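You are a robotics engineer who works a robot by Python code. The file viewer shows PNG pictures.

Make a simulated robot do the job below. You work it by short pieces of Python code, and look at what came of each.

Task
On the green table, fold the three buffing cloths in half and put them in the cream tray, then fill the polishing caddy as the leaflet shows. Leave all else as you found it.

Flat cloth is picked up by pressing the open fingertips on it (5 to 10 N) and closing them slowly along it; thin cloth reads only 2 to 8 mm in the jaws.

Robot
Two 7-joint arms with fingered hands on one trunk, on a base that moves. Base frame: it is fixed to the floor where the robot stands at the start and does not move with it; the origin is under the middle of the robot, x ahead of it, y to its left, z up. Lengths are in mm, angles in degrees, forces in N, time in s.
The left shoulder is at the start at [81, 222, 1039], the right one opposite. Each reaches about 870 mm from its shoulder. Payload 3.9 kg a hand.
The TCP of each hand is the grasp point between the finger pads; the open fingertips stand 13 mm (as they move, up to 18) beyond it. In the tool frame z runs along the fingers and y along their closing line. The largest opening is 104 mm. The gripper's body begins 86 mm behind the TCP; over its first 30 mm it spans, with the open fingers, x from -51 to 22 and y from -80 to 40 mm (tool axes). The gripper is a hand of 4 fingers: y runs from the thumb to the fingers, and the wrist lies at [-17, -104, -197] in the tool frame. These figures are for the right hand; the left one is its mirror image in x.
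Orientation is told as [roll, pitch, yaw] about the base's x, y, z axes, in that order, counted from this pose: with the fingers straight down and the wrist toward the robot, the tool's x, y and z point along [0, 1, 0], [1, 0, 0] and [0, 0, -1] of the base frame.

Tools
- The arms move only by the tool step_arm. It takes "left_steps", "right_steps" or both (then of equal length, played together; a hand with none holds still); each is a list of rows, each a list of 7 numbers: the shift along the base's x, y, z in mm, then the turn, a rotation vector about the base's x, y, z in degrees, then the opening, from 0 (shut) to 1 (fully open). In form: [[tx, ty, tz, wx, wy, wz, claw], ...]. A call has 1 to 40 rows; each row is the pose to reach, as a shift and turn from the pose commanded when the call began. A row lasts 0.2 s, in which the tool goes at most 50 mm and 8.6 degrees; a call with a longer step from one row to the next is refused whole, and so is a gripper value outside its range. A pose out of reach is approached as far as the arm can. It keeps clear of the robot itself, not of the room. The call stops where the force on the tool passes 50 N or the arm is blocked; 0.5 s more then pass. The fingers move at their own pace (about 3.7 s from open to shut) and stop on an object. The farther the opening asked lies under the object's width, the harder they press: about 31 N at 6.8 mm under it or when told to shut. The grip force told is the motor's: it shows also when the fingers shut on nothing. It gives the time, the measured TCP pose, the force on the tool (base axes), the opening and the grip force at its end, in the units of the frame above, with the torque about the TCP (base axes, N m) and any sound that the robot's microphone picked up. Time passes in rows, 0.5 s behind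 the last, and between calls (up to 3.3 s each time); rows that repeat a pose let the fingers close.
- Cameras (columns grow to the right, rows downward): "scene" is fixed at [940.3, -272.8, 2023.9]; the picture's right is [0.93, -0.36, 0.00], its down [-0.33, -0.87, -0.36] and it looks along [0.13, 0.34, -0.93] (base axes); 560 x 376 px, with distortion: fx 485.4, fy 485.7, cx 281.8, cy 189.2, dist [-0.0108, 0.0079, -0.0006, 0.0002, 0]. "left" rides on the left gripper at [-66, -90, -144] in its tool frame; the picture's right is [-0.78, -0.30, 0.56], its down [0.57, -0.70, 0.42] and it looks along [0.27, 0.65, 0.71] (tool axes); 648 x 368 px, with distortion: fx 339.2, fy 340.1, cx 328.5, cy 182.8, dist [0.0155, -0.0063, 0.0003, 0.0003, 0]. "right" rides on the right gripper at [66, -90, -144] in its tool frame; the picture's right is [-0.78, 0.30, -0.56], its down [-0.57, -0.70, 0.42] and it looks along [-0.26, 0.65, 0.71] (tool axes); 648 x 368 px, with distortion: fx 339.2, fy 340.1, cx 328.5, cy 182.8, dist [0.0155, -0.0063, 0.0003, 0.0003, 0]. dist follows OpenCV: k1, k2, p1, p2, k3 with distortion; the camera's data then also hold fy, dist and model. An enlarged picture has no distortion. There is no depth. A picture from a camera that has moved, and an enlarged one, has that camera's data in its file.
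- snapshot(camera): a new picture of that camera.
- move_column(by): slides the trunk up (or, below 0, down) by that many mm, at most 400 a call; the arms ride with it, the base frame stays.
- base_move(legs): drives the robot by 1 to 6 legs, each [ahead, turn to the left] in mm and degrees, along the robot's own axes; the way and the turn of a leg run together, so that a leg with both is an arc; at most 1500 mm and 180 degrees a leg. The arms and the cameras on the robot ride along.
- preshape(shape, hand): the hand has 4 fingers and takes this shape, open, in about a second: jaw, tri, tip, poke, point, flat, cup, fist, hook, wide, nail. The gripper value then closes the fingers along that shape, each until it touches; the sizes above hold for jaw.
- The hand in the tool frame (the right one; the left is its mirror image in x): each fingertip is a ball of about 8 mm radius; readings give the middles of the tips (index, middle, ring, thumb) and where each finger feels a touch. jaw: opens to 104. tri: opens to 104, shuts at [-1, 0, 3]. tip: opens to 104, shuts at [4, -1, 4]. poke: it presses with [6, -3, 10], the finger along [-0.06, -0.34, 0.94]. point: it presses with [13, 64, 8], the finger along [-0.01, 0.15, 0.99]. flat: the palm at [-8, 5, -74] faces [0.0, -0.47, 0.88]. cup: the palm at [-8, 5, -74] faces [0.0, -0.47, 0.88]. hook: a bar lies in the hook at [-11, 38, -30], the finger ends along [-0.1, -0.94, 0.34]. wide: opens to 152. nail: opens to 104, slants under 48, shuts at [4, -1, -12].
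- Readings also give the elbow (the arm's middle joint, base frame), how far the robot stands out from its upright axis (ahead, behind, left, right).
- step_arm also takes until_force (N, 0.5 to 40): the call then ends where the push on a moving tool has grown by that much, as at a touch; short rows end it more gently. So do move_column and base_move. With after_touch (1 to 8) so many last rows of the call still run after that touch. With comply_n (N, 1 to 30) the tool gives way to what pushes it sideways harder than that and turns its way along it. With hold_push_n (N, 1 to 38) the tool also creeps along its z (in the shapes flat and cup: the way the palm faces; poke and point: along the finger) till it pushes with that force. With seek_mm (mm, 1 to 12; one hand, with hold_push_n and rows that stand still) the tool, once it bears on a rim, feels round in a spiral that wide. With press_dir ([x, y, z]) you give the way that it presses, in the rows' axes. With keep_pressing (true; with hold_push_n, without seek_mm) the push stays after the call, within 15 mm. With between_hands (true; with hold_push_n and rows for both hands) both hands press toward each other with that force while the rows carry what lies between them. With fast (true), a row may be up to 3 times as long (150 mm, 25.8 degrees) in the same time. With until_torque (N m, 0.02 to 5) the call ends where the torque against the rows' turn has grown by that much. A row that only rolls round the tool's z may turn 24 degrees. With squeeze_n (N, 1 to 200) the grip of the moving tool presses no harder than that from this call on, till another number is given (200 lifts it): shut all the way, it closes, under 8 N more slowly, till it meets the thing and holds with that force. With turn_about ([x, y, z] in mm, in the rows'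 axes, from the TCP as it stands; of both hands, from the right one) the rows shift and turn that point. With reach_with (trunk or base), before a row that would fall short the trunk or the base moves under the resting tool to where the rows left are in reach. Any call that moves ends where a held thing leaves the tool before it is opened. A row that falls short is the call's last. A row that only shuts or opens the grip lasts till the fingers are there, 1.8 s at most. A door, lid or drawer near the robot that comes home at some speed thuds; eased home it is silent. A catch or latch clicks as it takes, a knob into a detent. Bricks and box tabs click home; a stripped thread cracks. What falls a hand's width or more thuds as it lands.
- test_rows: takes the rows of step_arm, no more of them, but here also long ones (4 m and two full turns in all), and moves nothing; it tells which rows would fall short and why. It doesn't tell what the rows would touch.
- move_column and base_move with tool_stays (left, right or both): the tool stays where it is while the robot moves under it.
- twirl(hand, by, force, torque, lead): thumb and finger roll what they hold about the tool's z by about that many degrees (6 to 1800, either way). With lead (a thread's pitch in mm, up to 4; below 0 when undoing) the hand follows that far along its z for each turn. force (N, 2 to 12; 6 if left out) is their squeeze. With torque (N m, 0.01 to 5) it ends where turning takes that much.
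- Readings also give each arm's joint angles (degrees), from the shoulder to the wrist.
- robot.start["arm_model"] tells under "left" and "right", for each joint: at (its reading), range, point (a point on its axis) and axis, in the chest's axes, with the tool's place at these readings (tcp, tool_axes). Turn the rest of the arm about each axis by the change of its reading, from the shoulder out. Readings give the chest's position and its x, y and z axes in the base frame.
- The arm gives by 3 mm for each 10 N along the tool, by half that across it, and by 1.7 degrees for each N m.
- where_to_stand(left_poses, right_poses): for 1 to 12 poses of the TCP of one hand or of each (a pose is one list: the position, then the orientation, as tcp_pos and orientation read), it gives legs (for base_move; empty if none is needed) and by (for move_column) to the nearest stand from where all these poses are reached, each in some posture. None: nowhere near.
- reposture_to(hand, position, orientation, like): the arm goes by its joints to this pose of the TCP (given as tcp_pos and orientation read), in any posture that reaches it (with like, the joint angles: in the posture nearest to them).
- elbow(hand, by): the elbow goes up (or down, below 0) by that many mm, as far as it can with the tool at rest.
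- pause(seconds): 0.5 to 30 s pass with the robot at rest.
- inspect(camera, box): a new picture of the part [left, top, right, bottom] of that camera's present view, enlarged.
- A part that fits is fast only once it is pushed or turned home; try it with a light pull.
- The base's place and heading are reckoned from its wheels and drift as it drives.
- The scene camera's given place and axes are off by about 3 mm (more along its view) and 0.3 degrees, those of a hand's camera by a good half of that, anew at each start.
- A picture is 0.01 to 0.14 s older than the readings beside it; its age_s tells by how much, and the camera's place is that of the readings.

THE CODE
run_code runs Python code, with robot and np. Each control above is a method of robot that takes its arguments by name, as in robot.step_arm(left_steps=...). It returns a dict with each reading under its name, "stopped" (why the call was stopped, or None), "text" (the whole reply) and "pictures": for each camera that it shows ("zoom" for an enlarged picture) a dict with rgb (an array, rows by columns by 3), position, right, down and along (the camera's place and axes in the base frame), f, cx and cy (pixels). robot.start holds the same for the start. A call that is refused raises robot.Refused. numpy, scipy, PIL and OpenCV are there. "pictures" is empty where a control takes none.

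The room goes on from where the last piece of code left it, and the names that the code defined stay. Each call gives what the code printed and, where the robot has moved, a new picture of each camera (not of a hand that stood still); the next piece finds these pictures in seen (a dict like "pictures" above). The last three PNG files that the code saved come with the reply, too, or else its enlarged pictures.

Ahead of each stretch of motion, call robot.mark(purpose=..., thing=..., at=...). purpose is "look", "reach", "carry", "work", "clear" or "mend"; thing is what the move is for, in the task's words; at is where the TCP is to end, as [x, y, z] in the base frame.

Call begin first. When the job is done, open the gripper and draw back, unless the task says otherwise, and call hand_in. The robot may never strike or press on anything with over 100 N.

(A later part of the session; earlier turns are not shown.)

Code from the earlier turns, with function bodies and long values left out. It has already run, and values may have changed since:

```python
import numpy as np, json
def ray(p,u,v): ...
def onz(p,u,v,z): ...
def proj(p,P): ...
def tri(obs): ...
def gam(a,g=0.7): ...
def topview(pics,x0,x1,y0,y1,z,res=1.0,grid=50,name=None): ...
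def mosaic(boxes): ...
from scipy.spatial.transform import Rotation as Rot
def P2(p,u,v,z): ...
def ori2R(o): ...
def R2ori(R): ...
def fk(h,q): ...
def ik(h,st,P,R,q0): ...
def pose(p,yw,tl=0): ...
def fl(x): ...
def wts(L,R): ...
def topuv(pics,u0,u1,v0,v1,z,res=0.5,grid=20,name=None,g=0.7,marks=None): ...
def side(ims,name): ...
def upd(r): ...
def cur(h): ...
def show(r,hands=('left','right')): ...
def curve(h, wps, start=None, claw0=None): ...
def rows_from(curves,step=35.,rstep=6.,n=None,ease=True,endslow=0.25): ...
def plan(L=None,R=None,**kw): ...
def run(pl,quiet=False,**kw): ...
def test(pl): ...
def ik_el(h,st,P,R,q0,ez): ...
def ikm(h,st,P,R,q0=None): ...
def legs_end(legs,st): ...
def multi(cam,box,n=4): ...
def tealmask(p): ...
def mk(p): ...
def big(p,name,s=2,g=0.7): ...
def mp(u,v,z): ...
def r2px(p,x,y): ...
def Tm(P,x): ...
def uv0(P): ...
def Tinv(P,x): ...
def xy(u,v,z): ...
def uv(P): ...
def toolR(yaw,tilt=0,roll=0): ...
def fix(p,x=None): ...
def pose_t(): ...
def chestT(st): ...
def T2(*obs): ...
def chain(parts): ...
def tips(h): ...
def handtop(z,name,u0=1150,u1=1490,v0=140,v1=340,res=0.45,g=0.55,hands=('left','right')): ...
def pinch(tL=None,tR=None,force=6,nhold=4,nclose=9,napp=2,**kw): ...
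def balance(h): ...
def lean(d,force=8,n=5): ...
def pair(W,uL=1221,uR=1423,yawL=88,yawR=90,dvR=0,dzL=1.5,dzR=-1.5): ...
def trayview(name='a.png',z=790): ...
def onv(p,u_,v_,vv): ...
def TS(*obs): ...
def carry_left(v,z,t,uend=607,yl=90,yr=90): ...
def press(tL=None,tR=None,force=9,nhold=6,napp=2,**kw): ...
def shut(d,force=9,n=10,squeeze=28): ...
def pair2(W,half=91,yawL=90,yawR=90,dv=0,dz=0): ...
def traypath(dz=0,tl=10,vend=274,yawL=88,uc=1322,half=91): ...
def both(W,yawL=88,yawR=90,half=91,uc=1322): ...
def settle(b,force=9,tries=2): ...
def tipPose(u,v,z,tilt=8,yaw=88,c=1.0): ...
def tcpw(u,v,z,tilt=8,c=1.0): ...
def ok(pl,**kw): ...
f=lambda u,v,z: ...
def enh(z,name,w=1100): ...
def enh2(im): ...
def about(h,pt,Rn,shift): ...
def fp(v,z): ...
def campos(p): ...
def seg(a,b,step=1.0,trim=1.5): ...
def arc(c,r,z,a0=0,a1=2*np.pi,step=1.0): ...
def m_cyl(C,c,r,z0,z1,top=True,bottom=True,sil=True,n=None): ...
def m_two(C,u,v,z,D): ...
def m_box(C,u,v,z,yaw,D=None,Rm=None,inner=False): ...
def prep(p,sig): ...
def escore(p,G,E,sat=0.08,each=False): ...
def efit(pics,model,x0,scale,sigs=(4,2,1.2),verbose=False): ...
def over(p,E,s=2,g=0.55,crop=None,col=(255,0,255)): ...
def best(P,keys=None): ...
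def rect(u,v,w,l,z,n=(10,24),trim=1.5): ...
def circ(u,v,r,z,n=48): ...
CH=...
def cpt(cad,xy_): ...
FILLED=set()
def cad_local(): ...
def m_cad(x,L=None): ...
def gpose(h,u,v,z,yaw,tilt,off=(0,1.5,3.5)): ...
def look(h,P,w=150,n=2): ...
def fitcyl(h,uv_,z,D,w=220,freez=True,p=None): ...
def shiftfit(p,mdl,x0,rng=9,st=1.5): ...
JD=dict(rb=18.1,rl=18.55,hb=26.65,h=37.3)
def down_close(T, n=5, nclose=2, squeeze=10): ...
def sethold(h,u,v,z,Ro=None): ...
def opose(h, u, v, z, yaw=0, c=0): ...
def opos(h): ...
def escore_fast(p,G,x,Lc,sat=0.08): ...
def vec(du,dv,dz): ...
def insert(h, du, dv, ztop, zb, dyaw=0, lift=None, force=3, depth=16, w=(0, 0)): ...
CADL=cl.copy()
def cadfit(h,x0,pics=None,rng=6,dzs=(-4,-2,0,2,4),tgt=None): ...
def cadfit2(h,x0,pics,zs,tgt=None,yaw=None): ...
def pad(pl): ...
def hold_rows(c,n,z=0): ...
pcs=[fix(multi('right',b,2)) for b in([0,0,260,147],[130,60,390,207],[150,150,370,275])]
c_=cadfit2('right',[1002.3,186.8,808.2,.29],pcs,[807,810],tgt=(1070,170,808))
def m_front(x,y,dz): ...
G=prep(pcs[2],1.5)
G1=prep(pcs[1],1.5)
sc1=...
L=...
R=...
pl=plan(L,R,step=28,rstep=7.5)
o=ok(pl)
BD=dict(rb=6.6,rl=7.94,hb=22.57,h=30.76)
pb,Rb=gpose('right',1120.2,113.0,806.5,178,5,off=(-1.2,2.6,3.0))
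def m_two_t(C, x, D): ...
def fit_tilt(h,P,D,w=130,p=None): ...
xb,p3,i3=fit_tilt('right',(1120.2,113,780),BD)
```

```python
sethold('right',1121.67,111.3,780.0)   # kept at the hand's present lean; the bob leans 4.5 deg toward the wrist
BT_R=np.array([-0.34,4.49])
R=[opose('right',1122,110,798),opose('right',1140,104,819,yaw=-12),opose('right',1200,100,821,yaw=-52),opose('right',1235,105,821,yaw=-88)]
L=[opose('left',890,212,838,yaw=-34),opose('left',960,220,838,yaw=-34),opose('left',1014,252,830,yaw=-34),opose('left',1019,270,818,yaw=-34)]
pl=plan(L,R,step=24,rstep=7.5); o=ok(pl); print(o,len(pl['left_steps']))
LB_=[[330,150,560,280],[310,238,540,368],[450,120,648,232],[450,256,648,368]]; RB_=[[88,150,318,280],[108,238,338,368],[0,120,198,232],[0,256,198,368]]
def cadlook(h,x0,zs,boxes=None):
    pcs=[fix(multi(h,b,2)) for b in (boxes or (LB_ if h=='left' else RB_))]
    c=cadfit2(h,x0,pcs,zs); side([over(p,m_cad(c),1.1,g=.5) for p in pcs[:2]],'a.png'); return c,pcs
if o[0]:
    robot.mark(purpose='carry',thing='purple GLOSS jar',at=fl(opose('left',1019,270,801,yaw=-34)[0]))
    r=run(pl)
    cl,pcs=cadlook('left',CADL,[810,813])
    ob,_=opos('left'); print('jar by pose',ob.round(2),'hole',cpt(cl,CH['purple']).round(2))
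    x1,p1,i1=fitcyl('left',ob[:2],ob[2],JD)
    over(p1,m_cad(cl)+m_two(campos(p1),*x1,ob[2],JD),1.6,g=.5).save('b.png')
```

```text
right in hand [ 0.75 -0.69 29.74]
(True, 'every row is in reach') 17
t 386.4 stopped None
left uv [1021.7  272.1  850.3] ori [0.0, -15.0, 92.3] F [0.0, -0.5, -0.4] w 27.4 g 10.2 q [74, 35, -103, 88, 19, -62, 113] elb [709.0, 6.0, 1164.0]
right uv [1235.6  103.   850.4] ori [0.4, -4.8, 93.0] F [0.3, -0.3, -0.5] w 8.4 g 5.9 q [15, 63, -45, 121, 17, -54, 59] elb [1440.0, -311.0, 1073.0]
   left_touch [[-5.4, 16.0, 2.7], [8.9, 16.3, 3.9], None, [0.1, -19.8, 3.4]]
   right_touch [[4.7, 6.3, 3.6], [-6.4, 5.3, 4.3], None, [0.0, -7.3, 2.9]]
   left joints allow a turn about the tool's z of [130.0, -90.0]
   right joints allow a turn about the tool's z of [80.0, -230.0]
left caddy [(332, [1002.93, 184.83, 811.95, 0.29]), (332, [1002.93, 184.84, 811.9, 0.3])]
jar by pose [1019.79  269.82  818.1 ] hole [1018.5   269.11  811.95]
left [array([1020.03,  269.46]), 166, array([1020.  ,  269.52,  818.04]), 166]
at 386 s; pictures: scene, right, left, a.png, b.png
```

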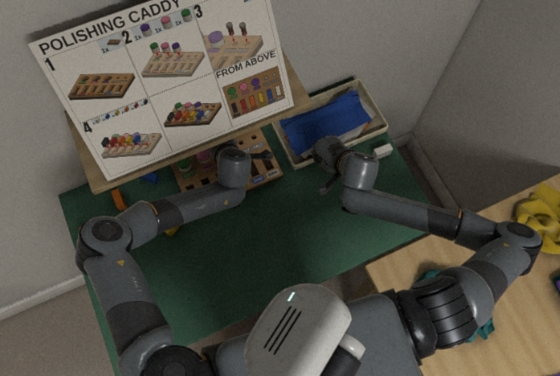

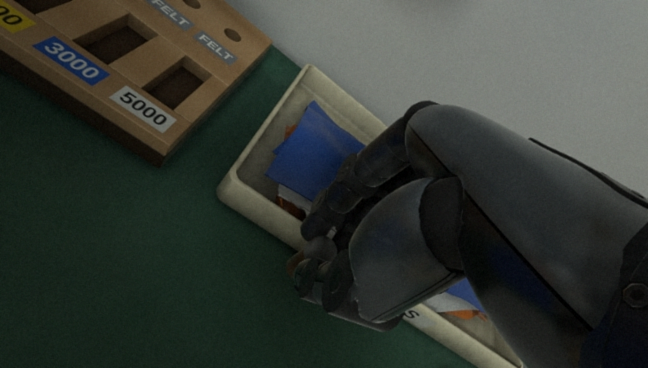

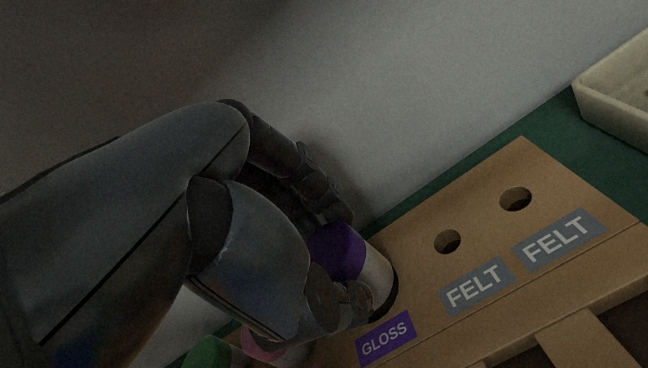

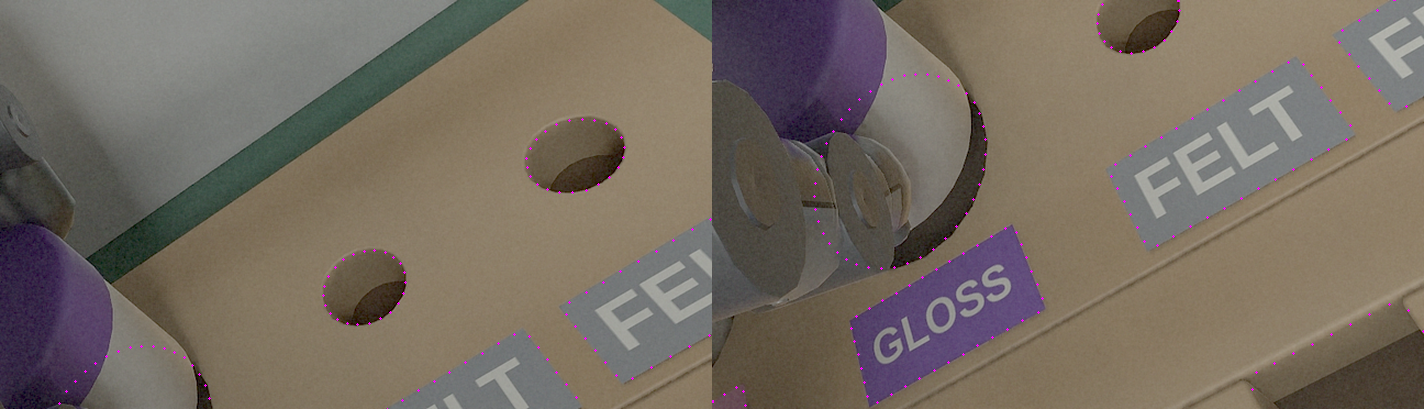

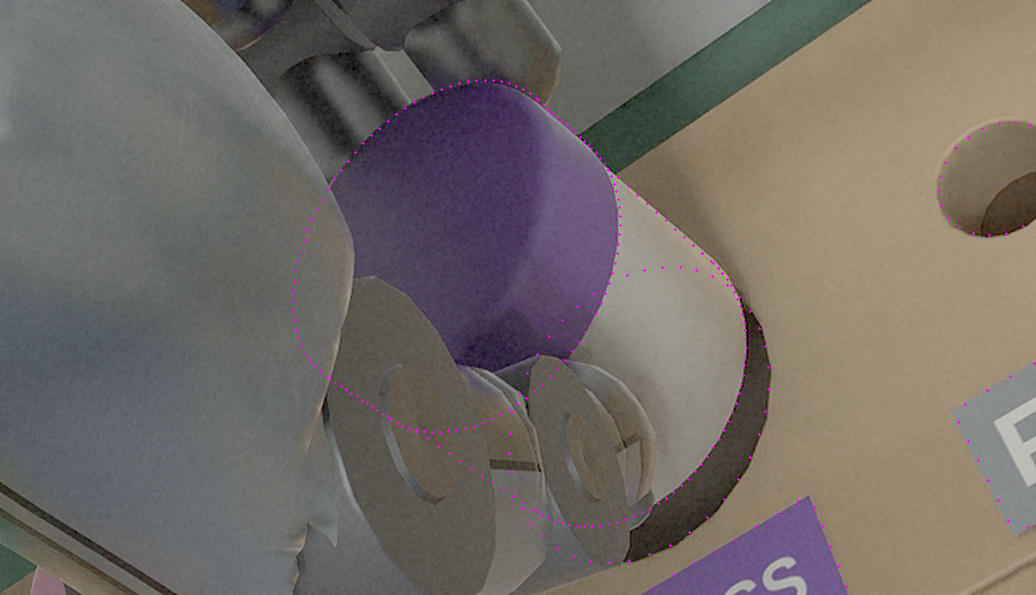

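```python
CADL=cl.copy()
r,sk=insert('left',-1.5,-0.4,811.95,818.05)
if sk>9:
    FILLED.add('purple')
    pb,Rb=gpose('left',679.5,129.5,809.7,58,8,off=(1.9,-2.3,3.0))
    L=[(xy(1020.5,271,848),toolR(90,15),.43),(xy(1012,248,860),toolR(88,14),.42),(xy(940,195,862),toolR(80,11),.36),(xy(760,140,850),toolR(63,8),.28),(pb+[0,0,24],Rb,.28)]
    Lr=[fl([0,0,z,0,0,0,.43]) for z in (0,1,3)]+plan(L,None,step=32)['left_steps']
    R=[opose('right',1180,160,821,yaw=-88),opose('right',1122,235,817,yaw=-88),opose('right',1111,273,813.5,yaw=-88)]
    Rp=plan(None,R,step=22)['right_steps']
    Rr=hold_rows(0,len(Lr)-len(Rp))+Rp
    pl={'left_steps':Lr,'right_steps':Rr}; o=ok(pl); print(o,len(Lr),len(Rp))
    if o[0]:
        robot.mark(purpose='carry',thing='felt bob',at=fl(opose('right',1111,273,796,yaw=-88)[0]))
        r=run(pl)
        cr,pcs=cadlook('right',[1003.6,188.4,807.5,.16],[806,809])
        ob,_=opos('right'); print('bob by pose',ob.round(2),'hole',cpt(cr,CH['bob2']).round(2))
        xb,p3,i3=fit_tilt('right',ob,BD)
        over(p3,m_cad(cr)+m_two_t(campos(p3),xb,BD),1.6,g=.5).save('b.png')
        xl,p4,i4=fitcyl('left',(679.5,129.5),783.1,BD,w=130); i4.save('c.png')
```

```text
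t 389.1 stopped stopped in row 11 (left hand): the force on the tool changed by as much as was asked; the commanded pose now lies on the row's line, as far along as the tool got
left uv [1020.   271.8  833.8] ori [0.1, -15.0, 92.3] F [0.2, -0.5, 0.6] w 28.8 g 9.7 q [72, 34, -103, 85, 18, -61, 113] elb [711.0, 3.0, 1152.0]
   left_touch [[-5.5, 15.6, 2.7], [8.6, 17.4, 3.4], None, [0.8, -19.3, 1.9]]
   right_touch [[4.2, 5.8, 4.8], [-5.3, 4.9, 3.6], None, [-0.3, -8.1, 3.9]]
   left joints allow a turn about the tool's z of [130.0, -90.0]
   stopped in row 11 (left hand) the force on the tool changed by as much as was asked; the commanded pose now lies on the row's line, as far along as the tool got
bottom now [1018.12  269.5   801.6 ] sunk 10.4
(True, 'every row is in reach') 18 12
t 394.1 stopped None
left uv [680.9 130.  836.3] ori [-0.1, -7.7, 61.1] F [0.3, -0.5, 0.2] w 29.3 g 0.1 q [10, 95, -54, 106, -40, 3, 118] elb [465.0, -218.0, 1218.0]
right uv [1111.4  270.9  843.5] ori [0.1, -4.6, 92.9] F [0.2, -0.4, -0.3] w 6.7 g 6.3 q [44, 30, -56, 82, 20, -58, 55] elb [1312.0, -146.0, 1041.0]
   right_touch [[4.6, 6.3, 3.8], [-6.0, 3.9, 4.1], None, [-0.1, -8.3, 2.8]]
   left joints allow a turn about the tool's z of [350.0, 0.0]
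   right joints allow a turn about the tool's z of [90.0, -90.0]
right caddy [(286, [1005.06, 188.84, 807.71, -0.19]), (286, [1005.06, 188.84, 807.71, -0.18])]
bob by pose [1110.61  272.55  813.8 ] hole [1113.43  272.69  807.71]
right bottom,tilt [1110.51  268.03  813.8    -6.7     3.72] 59
left [array([676.11, 129.25]), 67, array([676.09, 128.39, 784.27]), 69]
at 394 s; pictures: scene, right, left, a.png, b.png, c.png
```

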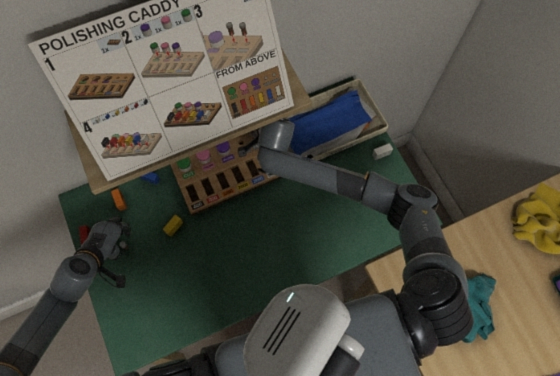

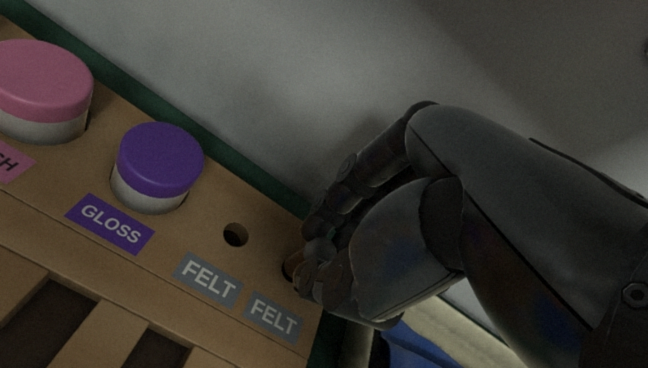

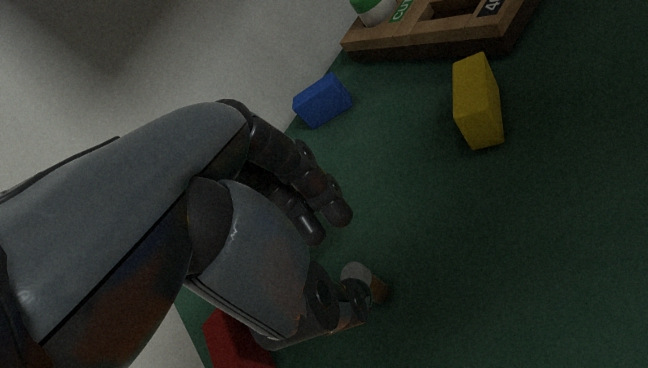

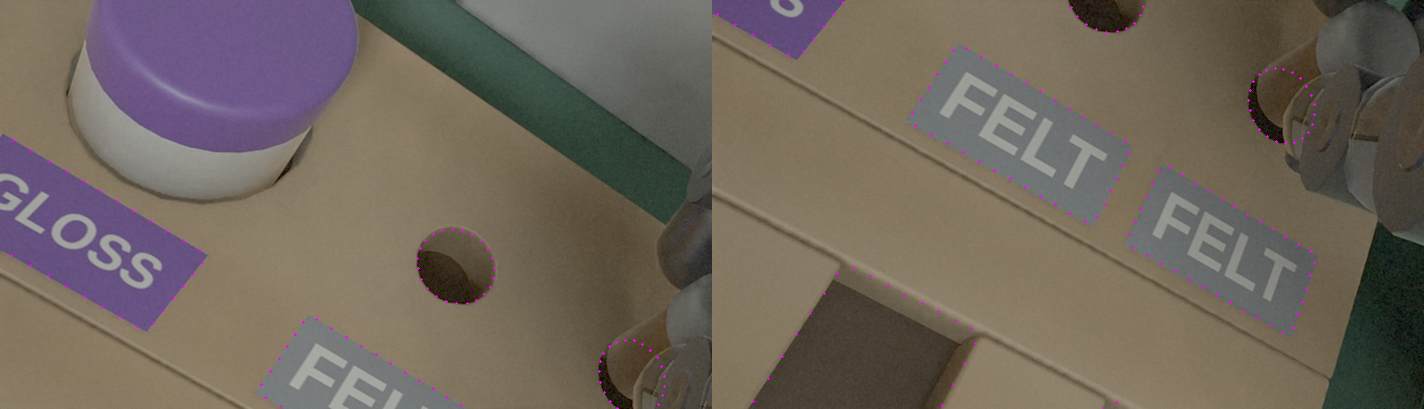

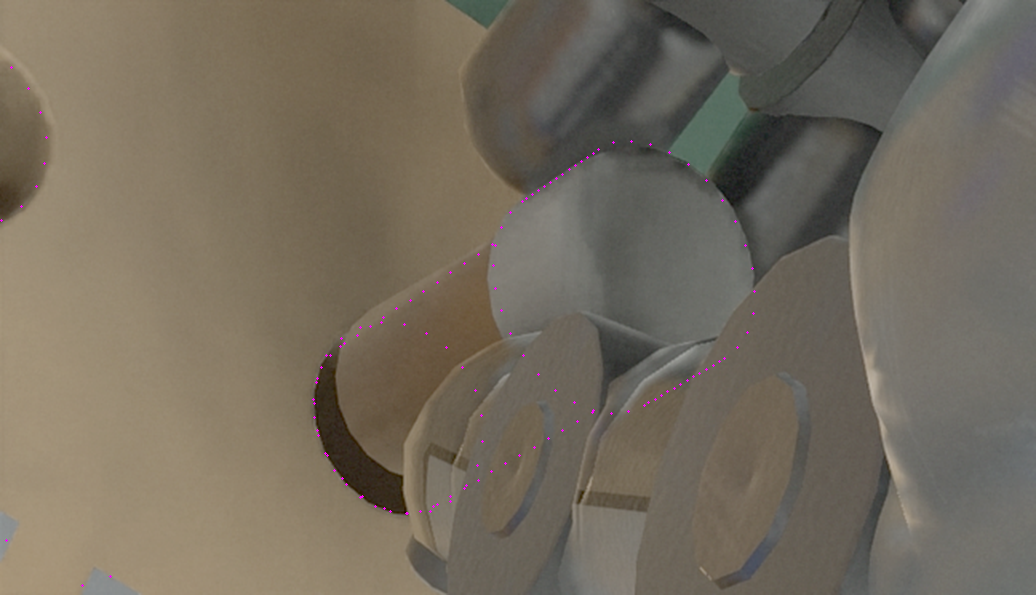

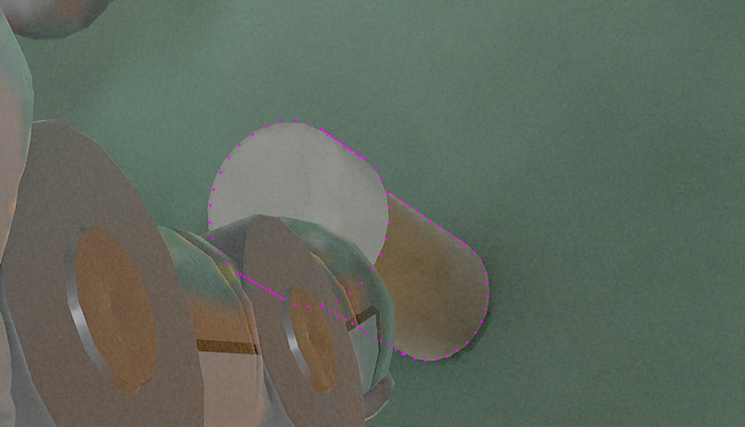

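```python
def refit_tilt(p,P,t0,D):
    hh=D['h']-4
    X=lambda y:np.array([P[0]+y[0],P[1]+y[1],P[2],np.degrees(np.arcsin(-(y[3]-y[1])/hh))+t0[0],np.degrees(np.arcsin((y[2]-y[0])/hh))+t0[1]])
    y,s=efit([p],lambda C,y:m_two_t(C,X(y),D),[0,0,0,0],[.5,.5,.5,.5],sigs=(2,1.3)); x=X(y); print('bottom,tilt',x.round(2),round(s)); return x
xb=refit_tilt(p3,ob,(4.5,0.2),BD)
over(p3,m_cad(cr)+m_two_t(campos(p3),xb,BD),2,g=.5).save('b.png')
```

```text
bottom,tilt [1111.51  271.45  813.8    -0.23   -0.51] 49
at 394 s; pictures: b.png
```

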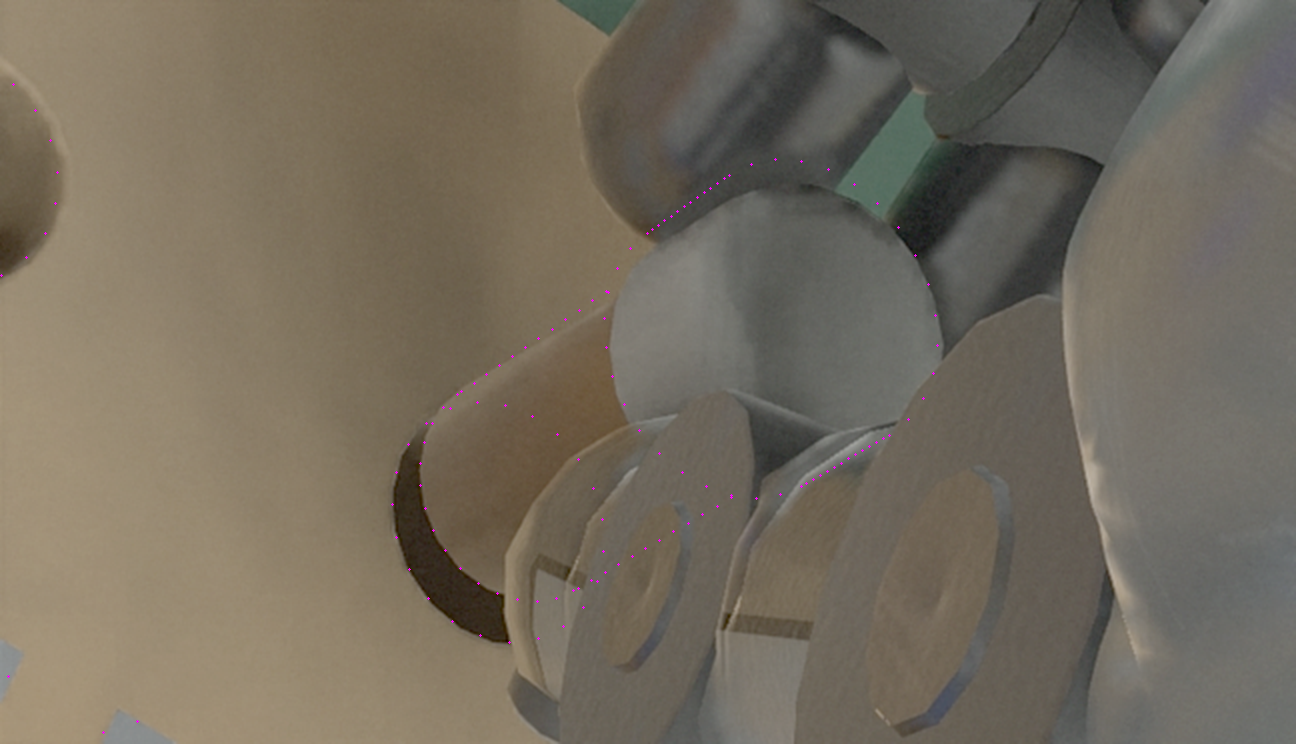

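```python
CADR=cr.copy()
r,sk=insert('right',1.8,1.3,807.71,813.8,force=2)
ob,_=opos('right'); p1=look('right',(ob[0],ob[1],ob[2]+18),130); over(p1,m_cad(cr),1.5,g=.5).save('a.png')
```

```text
t 396.6 stopped stopped in row 10 (right hand): the force on the tool changed by as much as was asked; the commanded pose now lies on the row's line, as far along as the tool got
right uv [1112.7  272.4  827.1] ori [0.1, -4.5, 92.9] F [0.0, -0.8, -0.2] w 8.6 g 5.5 q [43, 29, -57, 80, 19, -56, 55] elb [1307.0, -148.0, 1037.0]
   right_touch [[5.4, 6.4, 3.7], [-5.3, 3.8, 4.0], None, [0.0, -7.9, 2.9]]
   right joints allow a turn about the tool's z of [90.0, -90.0]
   stopped in row 10 (right hand) the force on the tool changed by as much as was asked; the commanded pose now lies on the row's line, as far along as the tool got
bottom now [1111.89  274.04  797.4 ] sunk 10.3
at 397 s; pictures: scene, right, a.png
```

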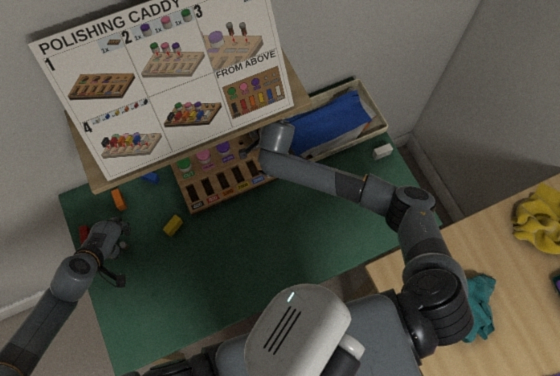

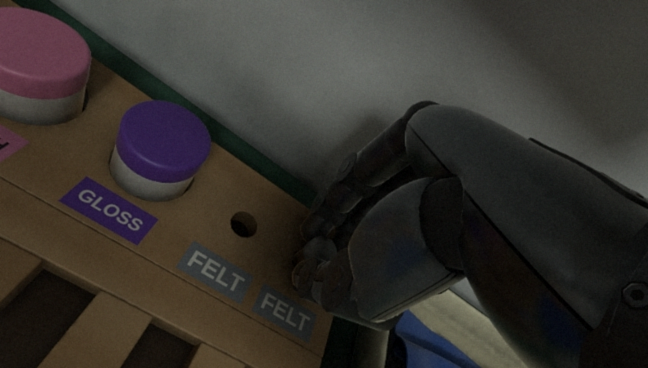

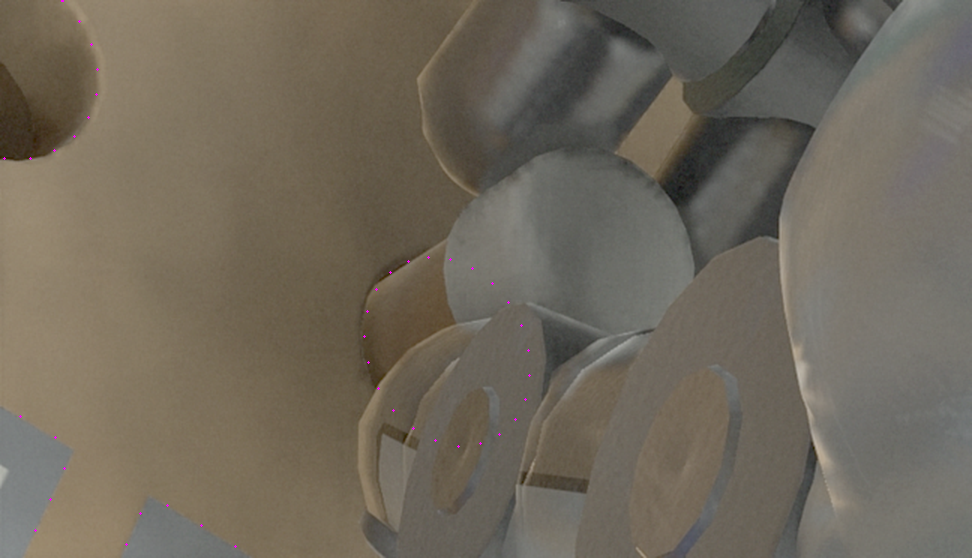

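```python
FILLED.add('bob2')
pb,Rb=gpose('left',676.1,128.95,809.9,58,8,off=(1.0,-2.7,3.0))
Lr=plan([(pb+vec(0,0,14),Rb,.28),(pb,Rb,.28)],None,n=5)['left_steps']; Lr+=[list(Lr[-1])]
pw,Rw=gpose('right',1419.5,85,807,178.3,4,off=(0,1.0,3.5))
R=[(xy(1112.7,271.5,843),toolR(90,7),.25),(xy(1135,240,855),toolR(92,10),.32),(xy(1250,150,862),toolR(125,7),.5),(xy(1380,92,856),toolR(170,4),.64),(pw+[0,0,31],Rw,.64)]
Rr=[fl([0,0,z,0,0,0,.25]) for z in (0,0,2)]+plan(None,R,step=30,rstep=7.5)['right_steps']
Lr+=[Lr[-1][:6]+[0.]]
pl=pad({'left_steps':Lr,'right_steps':Rr}); o=ok(pl); print(o,len(Lr),len(Rr))
if o[0]:
    robot.mark(purpose='reach',thing='felt bob',at=fl(pb))
    r=run(pl,squeeze_n=6); print(r['left_fingertips'],r['right_fingertips'])
    xl,p4,i4=fit_tilt('left',(676.1,128.95,783.5),BD); i4.save('a.png')
    pwz=look('right',(1419.5,85,797),230)
    mdl=lambda C,x:m_box(C,x[0],x[1],780.3,x[2])
    xw,s=efit([pwz],mdl,shiftfit(pwz,mdl,[1419.5,85,-1.7]),[.7,.7,1],sigs=(3,1.5)); print('white',xw.round(2),s)
    over(pwz,mdl(campos(pwz),xw),1.5,g=.5).save('b.png')
```

```text
(True, 'every row is in reach') 7 20
t 401.0 stopped None
left uv [677.4 130.2 813.2] ori [-0.1, -7.7, 61.2] F [0.4, -0.5, 0.1] w 8.4 g 5.5 q [7, 91, -52, 103, -40, 3, 115] elb [466.0, -220.0, 1195.0]
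right uv [1421.7   85.3  841.8] ori [-0.4, -4.3, -178.7] F [0.2, -0.2, -0.3] w 67.2 g 0.1 q [43, 66, -48, 64, 121, -83, -100] elb [1442.0, -221.0, 1144.0]
   left_touch [[-3.5, 4.9, 4.3], [6.5, 5.7, 3.9], None, [0.2, -7.5, 4.0]]
   left joints allow a turn about the tool's z of [360.0, -150.0]
   right joints allow a turn about the tool's z of [60.0, -90.0]
[[-7.5, 9.5, 3.9], [11.6, 8.6, 3.8], [29.7, -5.5, -63.3], [0.1, -13.9, 3.7]] [[9.5, 39.9, 4.5], [-11.1, 41.3, 4.4], [-30.9, -7.6, -54.2], [-0.2, -42.2, 2.9]]
left bottom,tilt [676.7  128.87 783.5   -0.12  -2.82] 61
white [1423.41   82.9    -1.79] 170.9939763512677
at 401 s; pictures: scene, right, left, a.png, b.png
```

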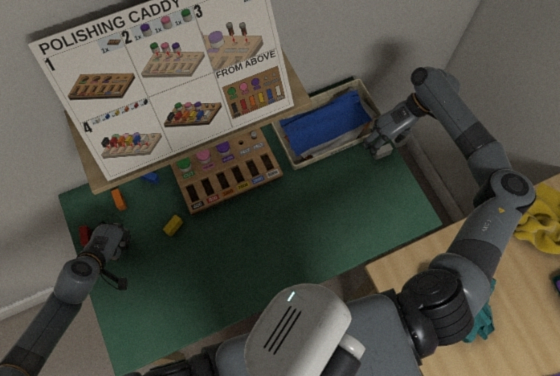

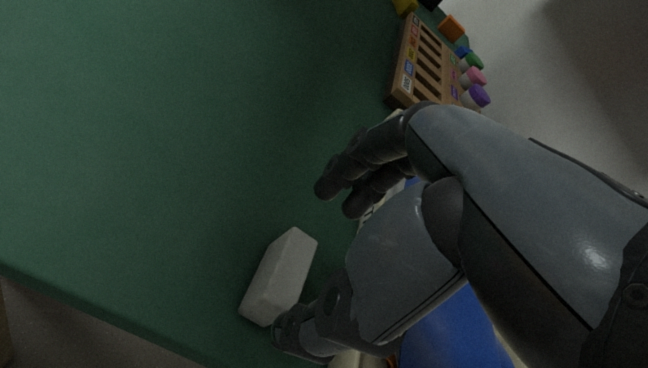

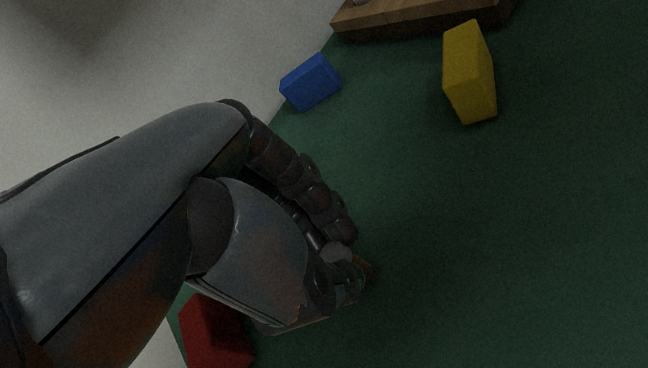

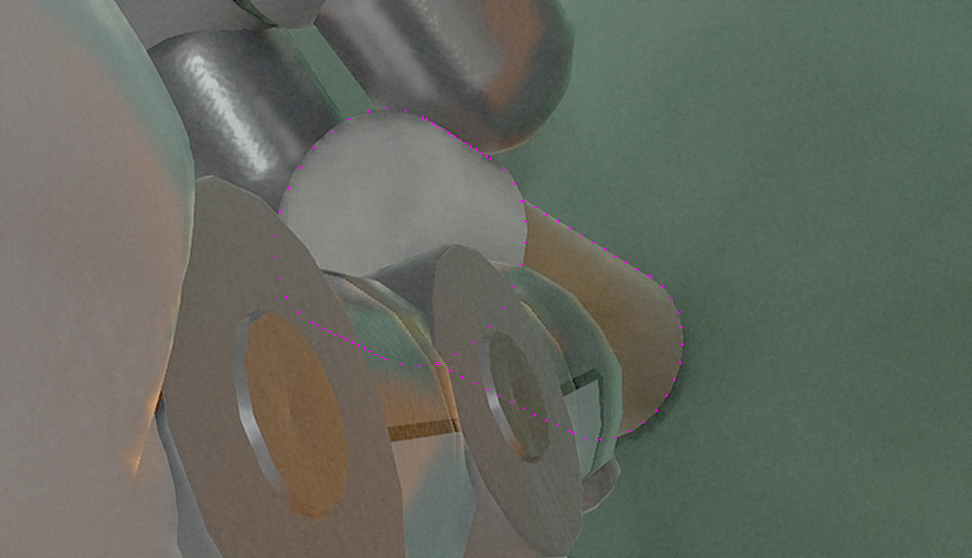

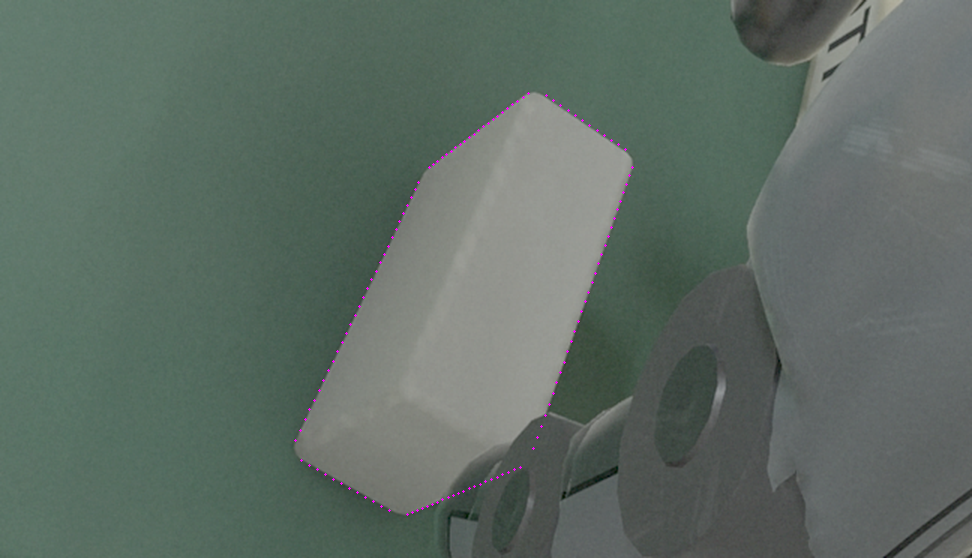

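```python
def fitbox(h,x0,z,w=230,p=None,grid=True):
    p=p or look(h,(x0[0],x0[1],z+17),w); C=campos(p)
    mdl=lambda C,x:m_box(C,x[0],x[1],z,x[2])
    x,s=efit([p],mdl,shiftfit(p,mdl,x0) if grid else x0,[.7,.7,1],sigs=(3,1.5))
    d=np.r_[x[:2],z+17]-C; d/=-d[2]
    y,s2=efit([p],lambda C,y:m_box(C,y[0]-d[0]*y[3],y[1]-d[1]*y[3],z+y[3],y[2]),[*x,0],[.4,.4,.6,2],sigs=(1.5,))
    x2=np.array([y[0]-d[0]*y[3],y[1]-d[1]*y[3],y[2],z+y[3]])
    print(h,'box',x.round(2),round(s),'free',x2.round(2),round(s2)); return x,x2,p,over(p,m_box(C,x2[0],x2[1],x2[3],x2[2]),1.15,g=.5)
xw,xw2,_,_=fitbox('right',[1423.4,82.9,-1.8],780.3,p=pwz,grid=False)
sethold('left',676.7,128.87,783.5)
L=[opose('left',678,129,803),opose('left',705,136,826,yaw=3),opose('left',860,165,830,yaw=17),opose('left',1040,205,828,yaw=30),opose('left',1068,245,821,yaw=32),opose('left',1070.6,269.4,818,yaw=32)]
Lr=plan(L,None,step=32)['left_steps']
zz=(780.3+xw2[3])/2; uw=(xw[:2]+xw2[:2])/2
pw,Rw=gpose('right',uw[0],uw[1],zz+27,xw2[2]+180,4,off=(-0.3,-0.3,3.5))
Rr=plan(None,[(pw+vec(0,0,20),Rw,.64),(pw,Rw,.64)],n=7)['right_steps']; Rr+=[list(Rr[-1]),Rr[-1][:6]+[0.]]
pl=pad({'left_steps':Lr,'right_steps':Rr}); o=ok(pl); print(o,len(Lr),len(Rr))
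if o[0]:
    robot.mark(purpose='carry',thing='felt bob',at=fl(opose('left',1070.6,269.4,801,yaw=32)[0]))
    r=run(pl,squeeze_n=7); print(r['left_fingertips'],r['right_fingertips'])
    cl,pcs=cadlook('left',CADL,[810,813])
    ob,_=opos('left'); print('bob by pose',ob.round(2),'hole',cpt(cl,CH['bob1']).round(2))
    p3=look('left',(ob[0],ob[1],ob[2]+15),130,3); xb=refit_tilt(p3,ob,(0,-1),BD)
    over(p3,m_cad(cl)+m_two_t(campos(p3),xb,BD),2,g=.5).save('b.png')
    xa,xa2,pa_,ia=fitbox('right',[uw[0],uw[1],-1.8],zz); ia.save('c.png')
```

```text
right box [1423.41   82.9    -1.78] 171 free [1422.87   83.27   -1.65  779.28] 175
left in hand [-0.06 -5.47 29.23]
(True, 'every row is in reach') 17 9
t 405.3 stopped None
left uv [1071.7  271.   848.3] ori [-0.1, -7.9, 92.8] F [-0.2, -0.9, -0.1] w 7.0 g 7.6 q [82, 26, -106, 79, 36, -58, 110] elb [766.0, 12.0, 1183.0]
right uv [1422.7   82.8  809.6] ori [0.3, -4.0, -178.9] F [0.4, -0.1, -0.5] w 44.4 g 7.4 q [43, 62, -51, 60, 121, -82, -103] elb [1433.0, -211.0, 1131.0]
   left_touch [[-3.7, 6.2, 4.2], [6.3, 5.9, 4.0], None, [1.4, -7.2, 4.3]]
   right_touch [[8.0, 22.9, 3.6], [-11.3, 22.4, 4.2], None, [-0.5, -27.7, 2.7]]
   left joints allow a turn about the tool's z of [110.0, -60.0]
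   right joints allow a turn about the tool's z of [60.0, -90.0]
[[-7.5, 9.5, 3.9], [11.6, 8.6, 3.8], [30.8, -3.5, -64.0], [0.1, -13.9, 3.7]] [[8.7, 27.8, 4.4], [-11.6, 27.6, 4.3], [-29.7, -6.8, -60.8], [-0.4, -34.2, 3.1]]
left caddy [(143, [1003.1, 184.37, 812.0, 0.29]), (143, [1003.1, 184.37, 812.0, 0.29])]
bob by pose [1071.77  269.6   818.59] hole [1070.77  268.91  812.  ]
bottom,tilt [1071.61  269.96  818.59    2.63   -1.46] 47
right box [1425.44   82.97   -3.92] 132 free [1425.72   82.78   -3.99  780.2 ] 132
at 405 s; pictures: scene, right, left, a.png, b.png, c.png
```

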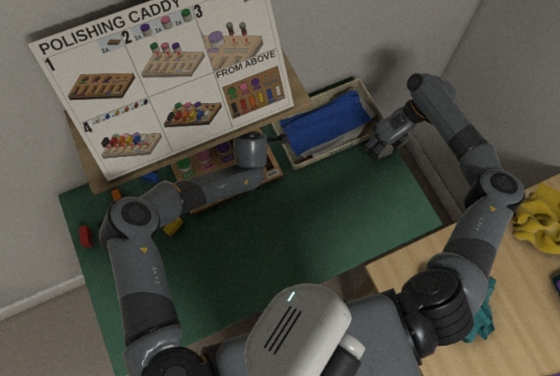

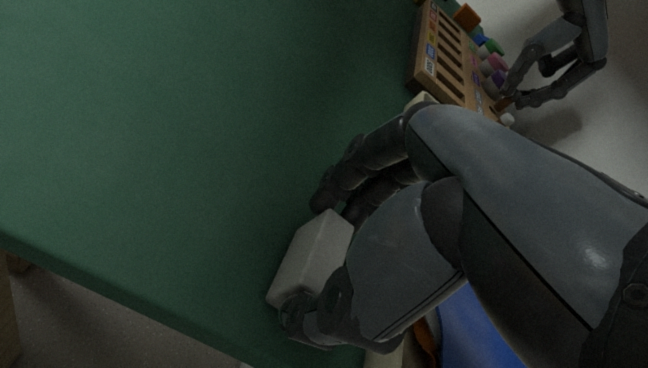

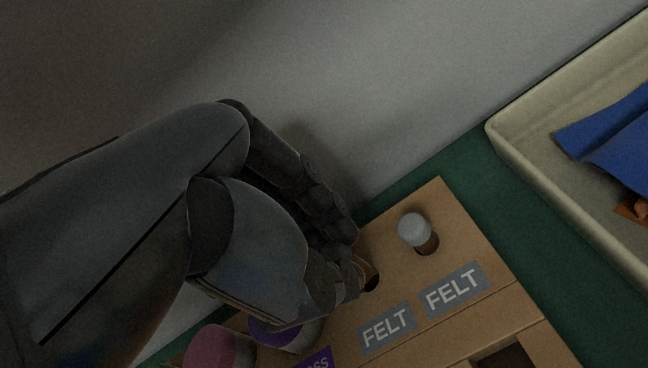

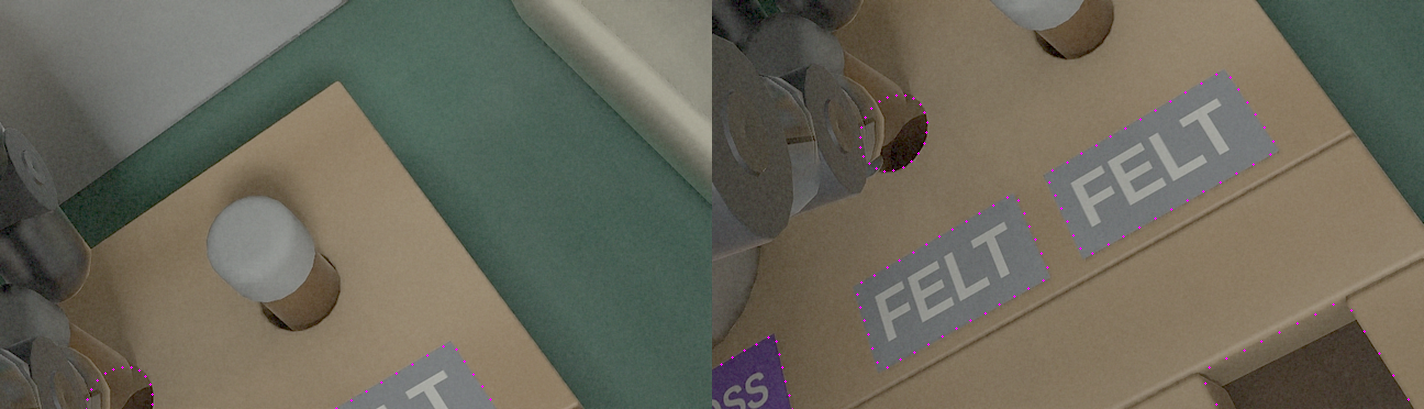

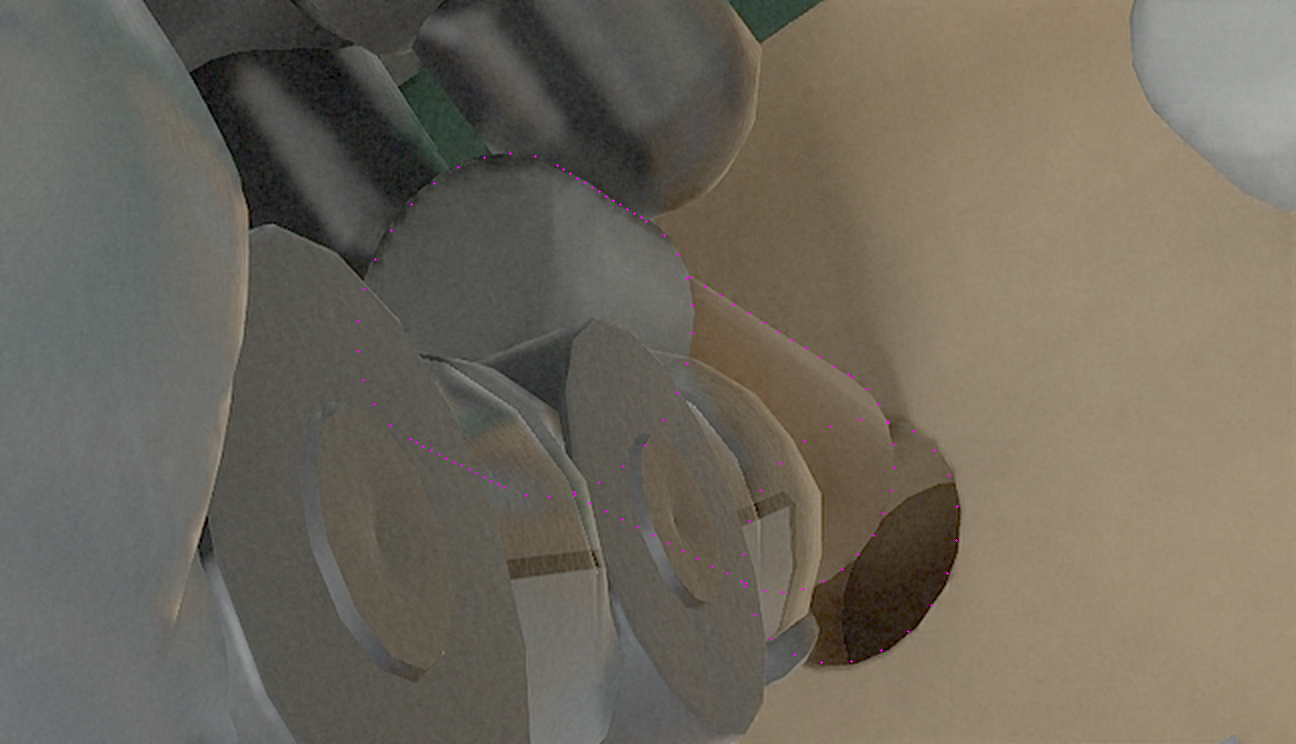

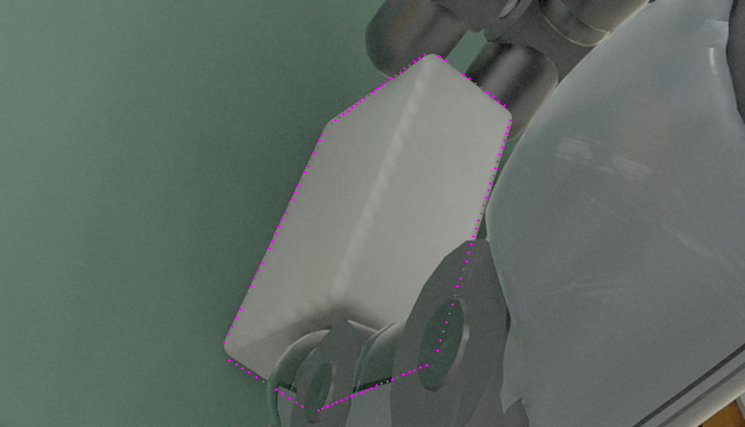

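```python
CADL=cl.copy()
sethold('right',1425.6,82.86,780.0,Rot.from_euler('z',-3.96+180,degrees=True).as_matrix())
r,sk=insert('left',-0.75,-1.15,812.0,818.59,force=2,w=(-1.8,1.0))
ob,_=opos('left'); p1=look('left',(ob[0],ob[1],ob[2]+18),150); over(p1,m_cad(cl),1.5,g=.5).save('a.png')
```

```text
right in hand [-0.32 -4.91 29.33]
t 407.8 stopped stopped in row 10 (left hand): the force on the tool changed by as much as was asked; the commanded pose now lies on the row's line, as far along as the tool got
left uv [1071.2  271.   831.2] ori [1.2, -6.4, 92.7] F [0.1, -0.6, 0.4] w 6.2 g 6.9 q [80, 24, -106, 76, 38, -58, 107] elb [774.0, 11.0, 1172.0]
   left_touch [[-2.6, 6.0, 4.6], [6.5, 6.4, 4.4], None, [1.6, -7.4, 3.5]]
   right_touch [[7.7, 22.5, 2.9], [-11.2, 21.4, 4.1], None, [-0.9, -27.8, 2.9]]
   left joints allow a turn about the tool's z of [70.0, -50.0]
   stopped in row 10 (left hand) the force on the tool changed by as much as was asked; the commanded pose now lies on the row's line, as far along as the tool got
bottom now [1070.6   268.85  801.55] sunk 10.5
at 408 s; pictures: scene, left, a.png
```

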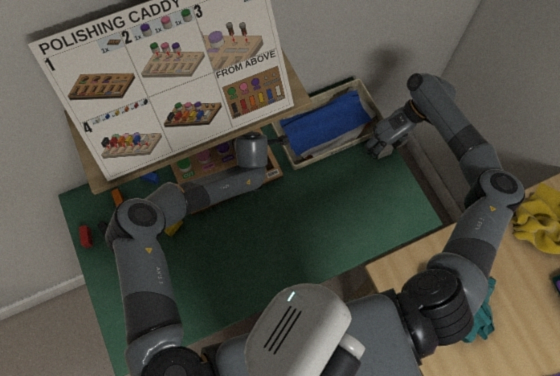

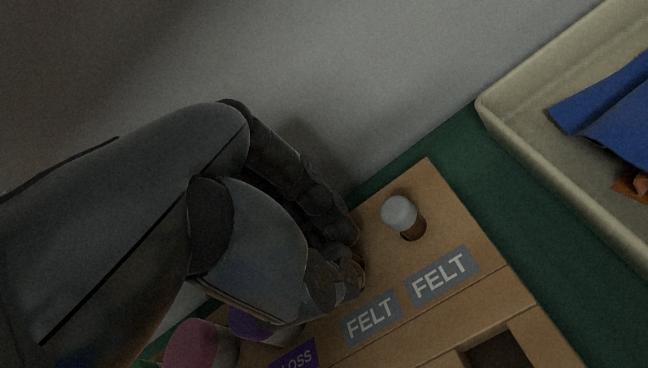

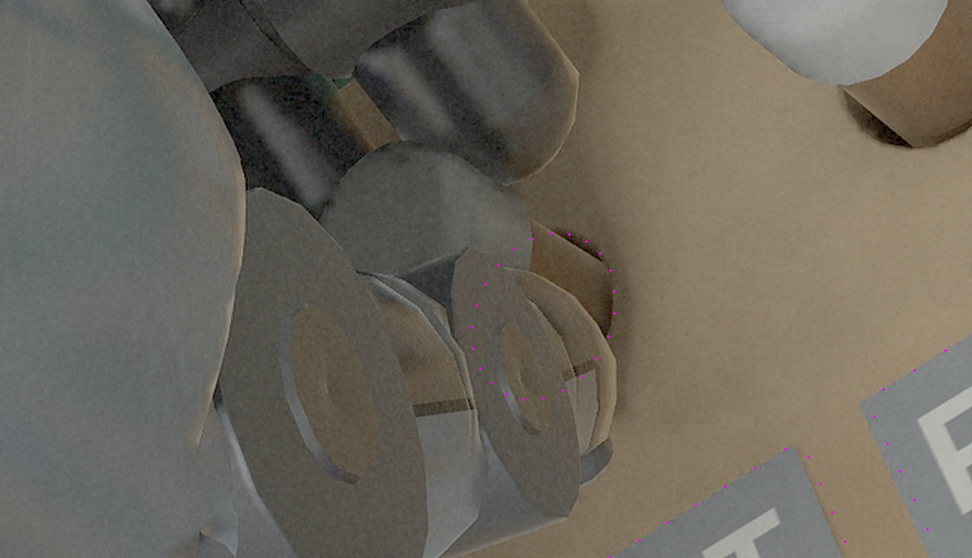

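```python
FILLED.add('bob1')
def boxtilt(p,P,yaw,verbose=True):
    def mk(C,y):
        Rm=Rot.from_euler('z',yaw+y[2],degrees=True).as_matrix()@Rot.from_rotvec([y[3],y[4],0],degrees=True).as_matrix()
        return m_box(C,P[0]+y[0],P[1]+y[1],P[2],0,Rm=Rm)
    y,s=efit([p],mk,[0,0,0,0,0],[.5,.5,.8,1,1],sigs=(2.5,1.3))
    print('block bottom',(P[:2]+y[:2]).round(2),'z',round(P[2],2),'yaw',round(yaw+y[2],2),'roll,pitch',y[3:].round(2),round(s)); return np.r_[P[:2]+y[:2],P[2],yaw+y[2],y[3:]],mk(campos(p),y)
def hoverblock(h,name,x0,zs):
    c,pcs=cadlook(h,x0,zs); ob,Ro=opos(h); yaw=np.degrees(np.arctan2(Ro[1,0],Ro[0,0])); hl=cpt(c,CH[name])
    print('by pose',ob.round(2),round(yaw,2),'slot',hl.round(2),round(90+c[3],2))
    p=look(h,(ob[0],ob[1],ob[2]+14),220,3); x,E=boxtilt(p,ob,yaw); over(p,m_cad(c)+E,2,g=.5).save('b.png')
    print('shift',(hl[:2]-x[:2]).round(2),'dyaw',round(90+c[3]-x[3],2)); return c,x,hl
pk,Rk=gpose('left',647.5,183.5,810,103.8,4,off=(1.4,-4.3,3.5))
L=[(xy(1071.2,270.5,847),toolR(90,9),.25),(xy(1058,235,859),toolR(90,10),.3),(xy(930,180,862),toolR(93,7),.45),(xy(710,182,854),toolR(102,4),.62),(pk+[0,0,31],Rk,.62)]
Lr=[fl([0,0,z,0,0,0,.25]) for z in (0,0,2)]+plan(L,None,step=32)['left_steps']
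R=[opose('right',1425,83,803,yaw=176),opose('right',1400,88,830,yaw=166),opose('right',1270,115,836,yaw=125),opose('right',1150,170,830,yaw=95),opose('right',1116,187,820,yaw=90),opose('right',1114.8,188.6,813,yaw=90)]
Rp=plan(None,R,step=26,rstep=7)['right_steps']; Rr=hold_rows(0,max(0,len(Lr)+1-len(Rp)))+Rp
pl=pad({'left_steps':Lr,'right_steps':Rr}); o=ok(pl); print(o,len(Lr),len(Rp))
for i in range(0,len(Rr),3): print(i,uv(cur('left')[0]+pl['left_steps'][i][:3]),uv(cur('right')[0]+pl['right_steps'][i][:3]))
```

```text
(True, 'every row is in reach') 20 17
0 [1071.2  271.   831.2] [1422.6   82.8  809.6]
3 [1071.2  270.6  846.4] [1422.6   82.8  809.6]
6 [1017.6  204.1  861. ] [1399.    88.   859.2]
9 [928.6 180.  862. ] [1338.7  100.3  864.2]
12 [835.7 178.6 860.3] [1270.1  116.6  865.6]
15 [742.9 180.5 856. ] [1200.1  146.6  863.6]
18 [658.5 186.6 846.7] [1132.3  180.8  857. ]
at 408 s; pictures: scene
```

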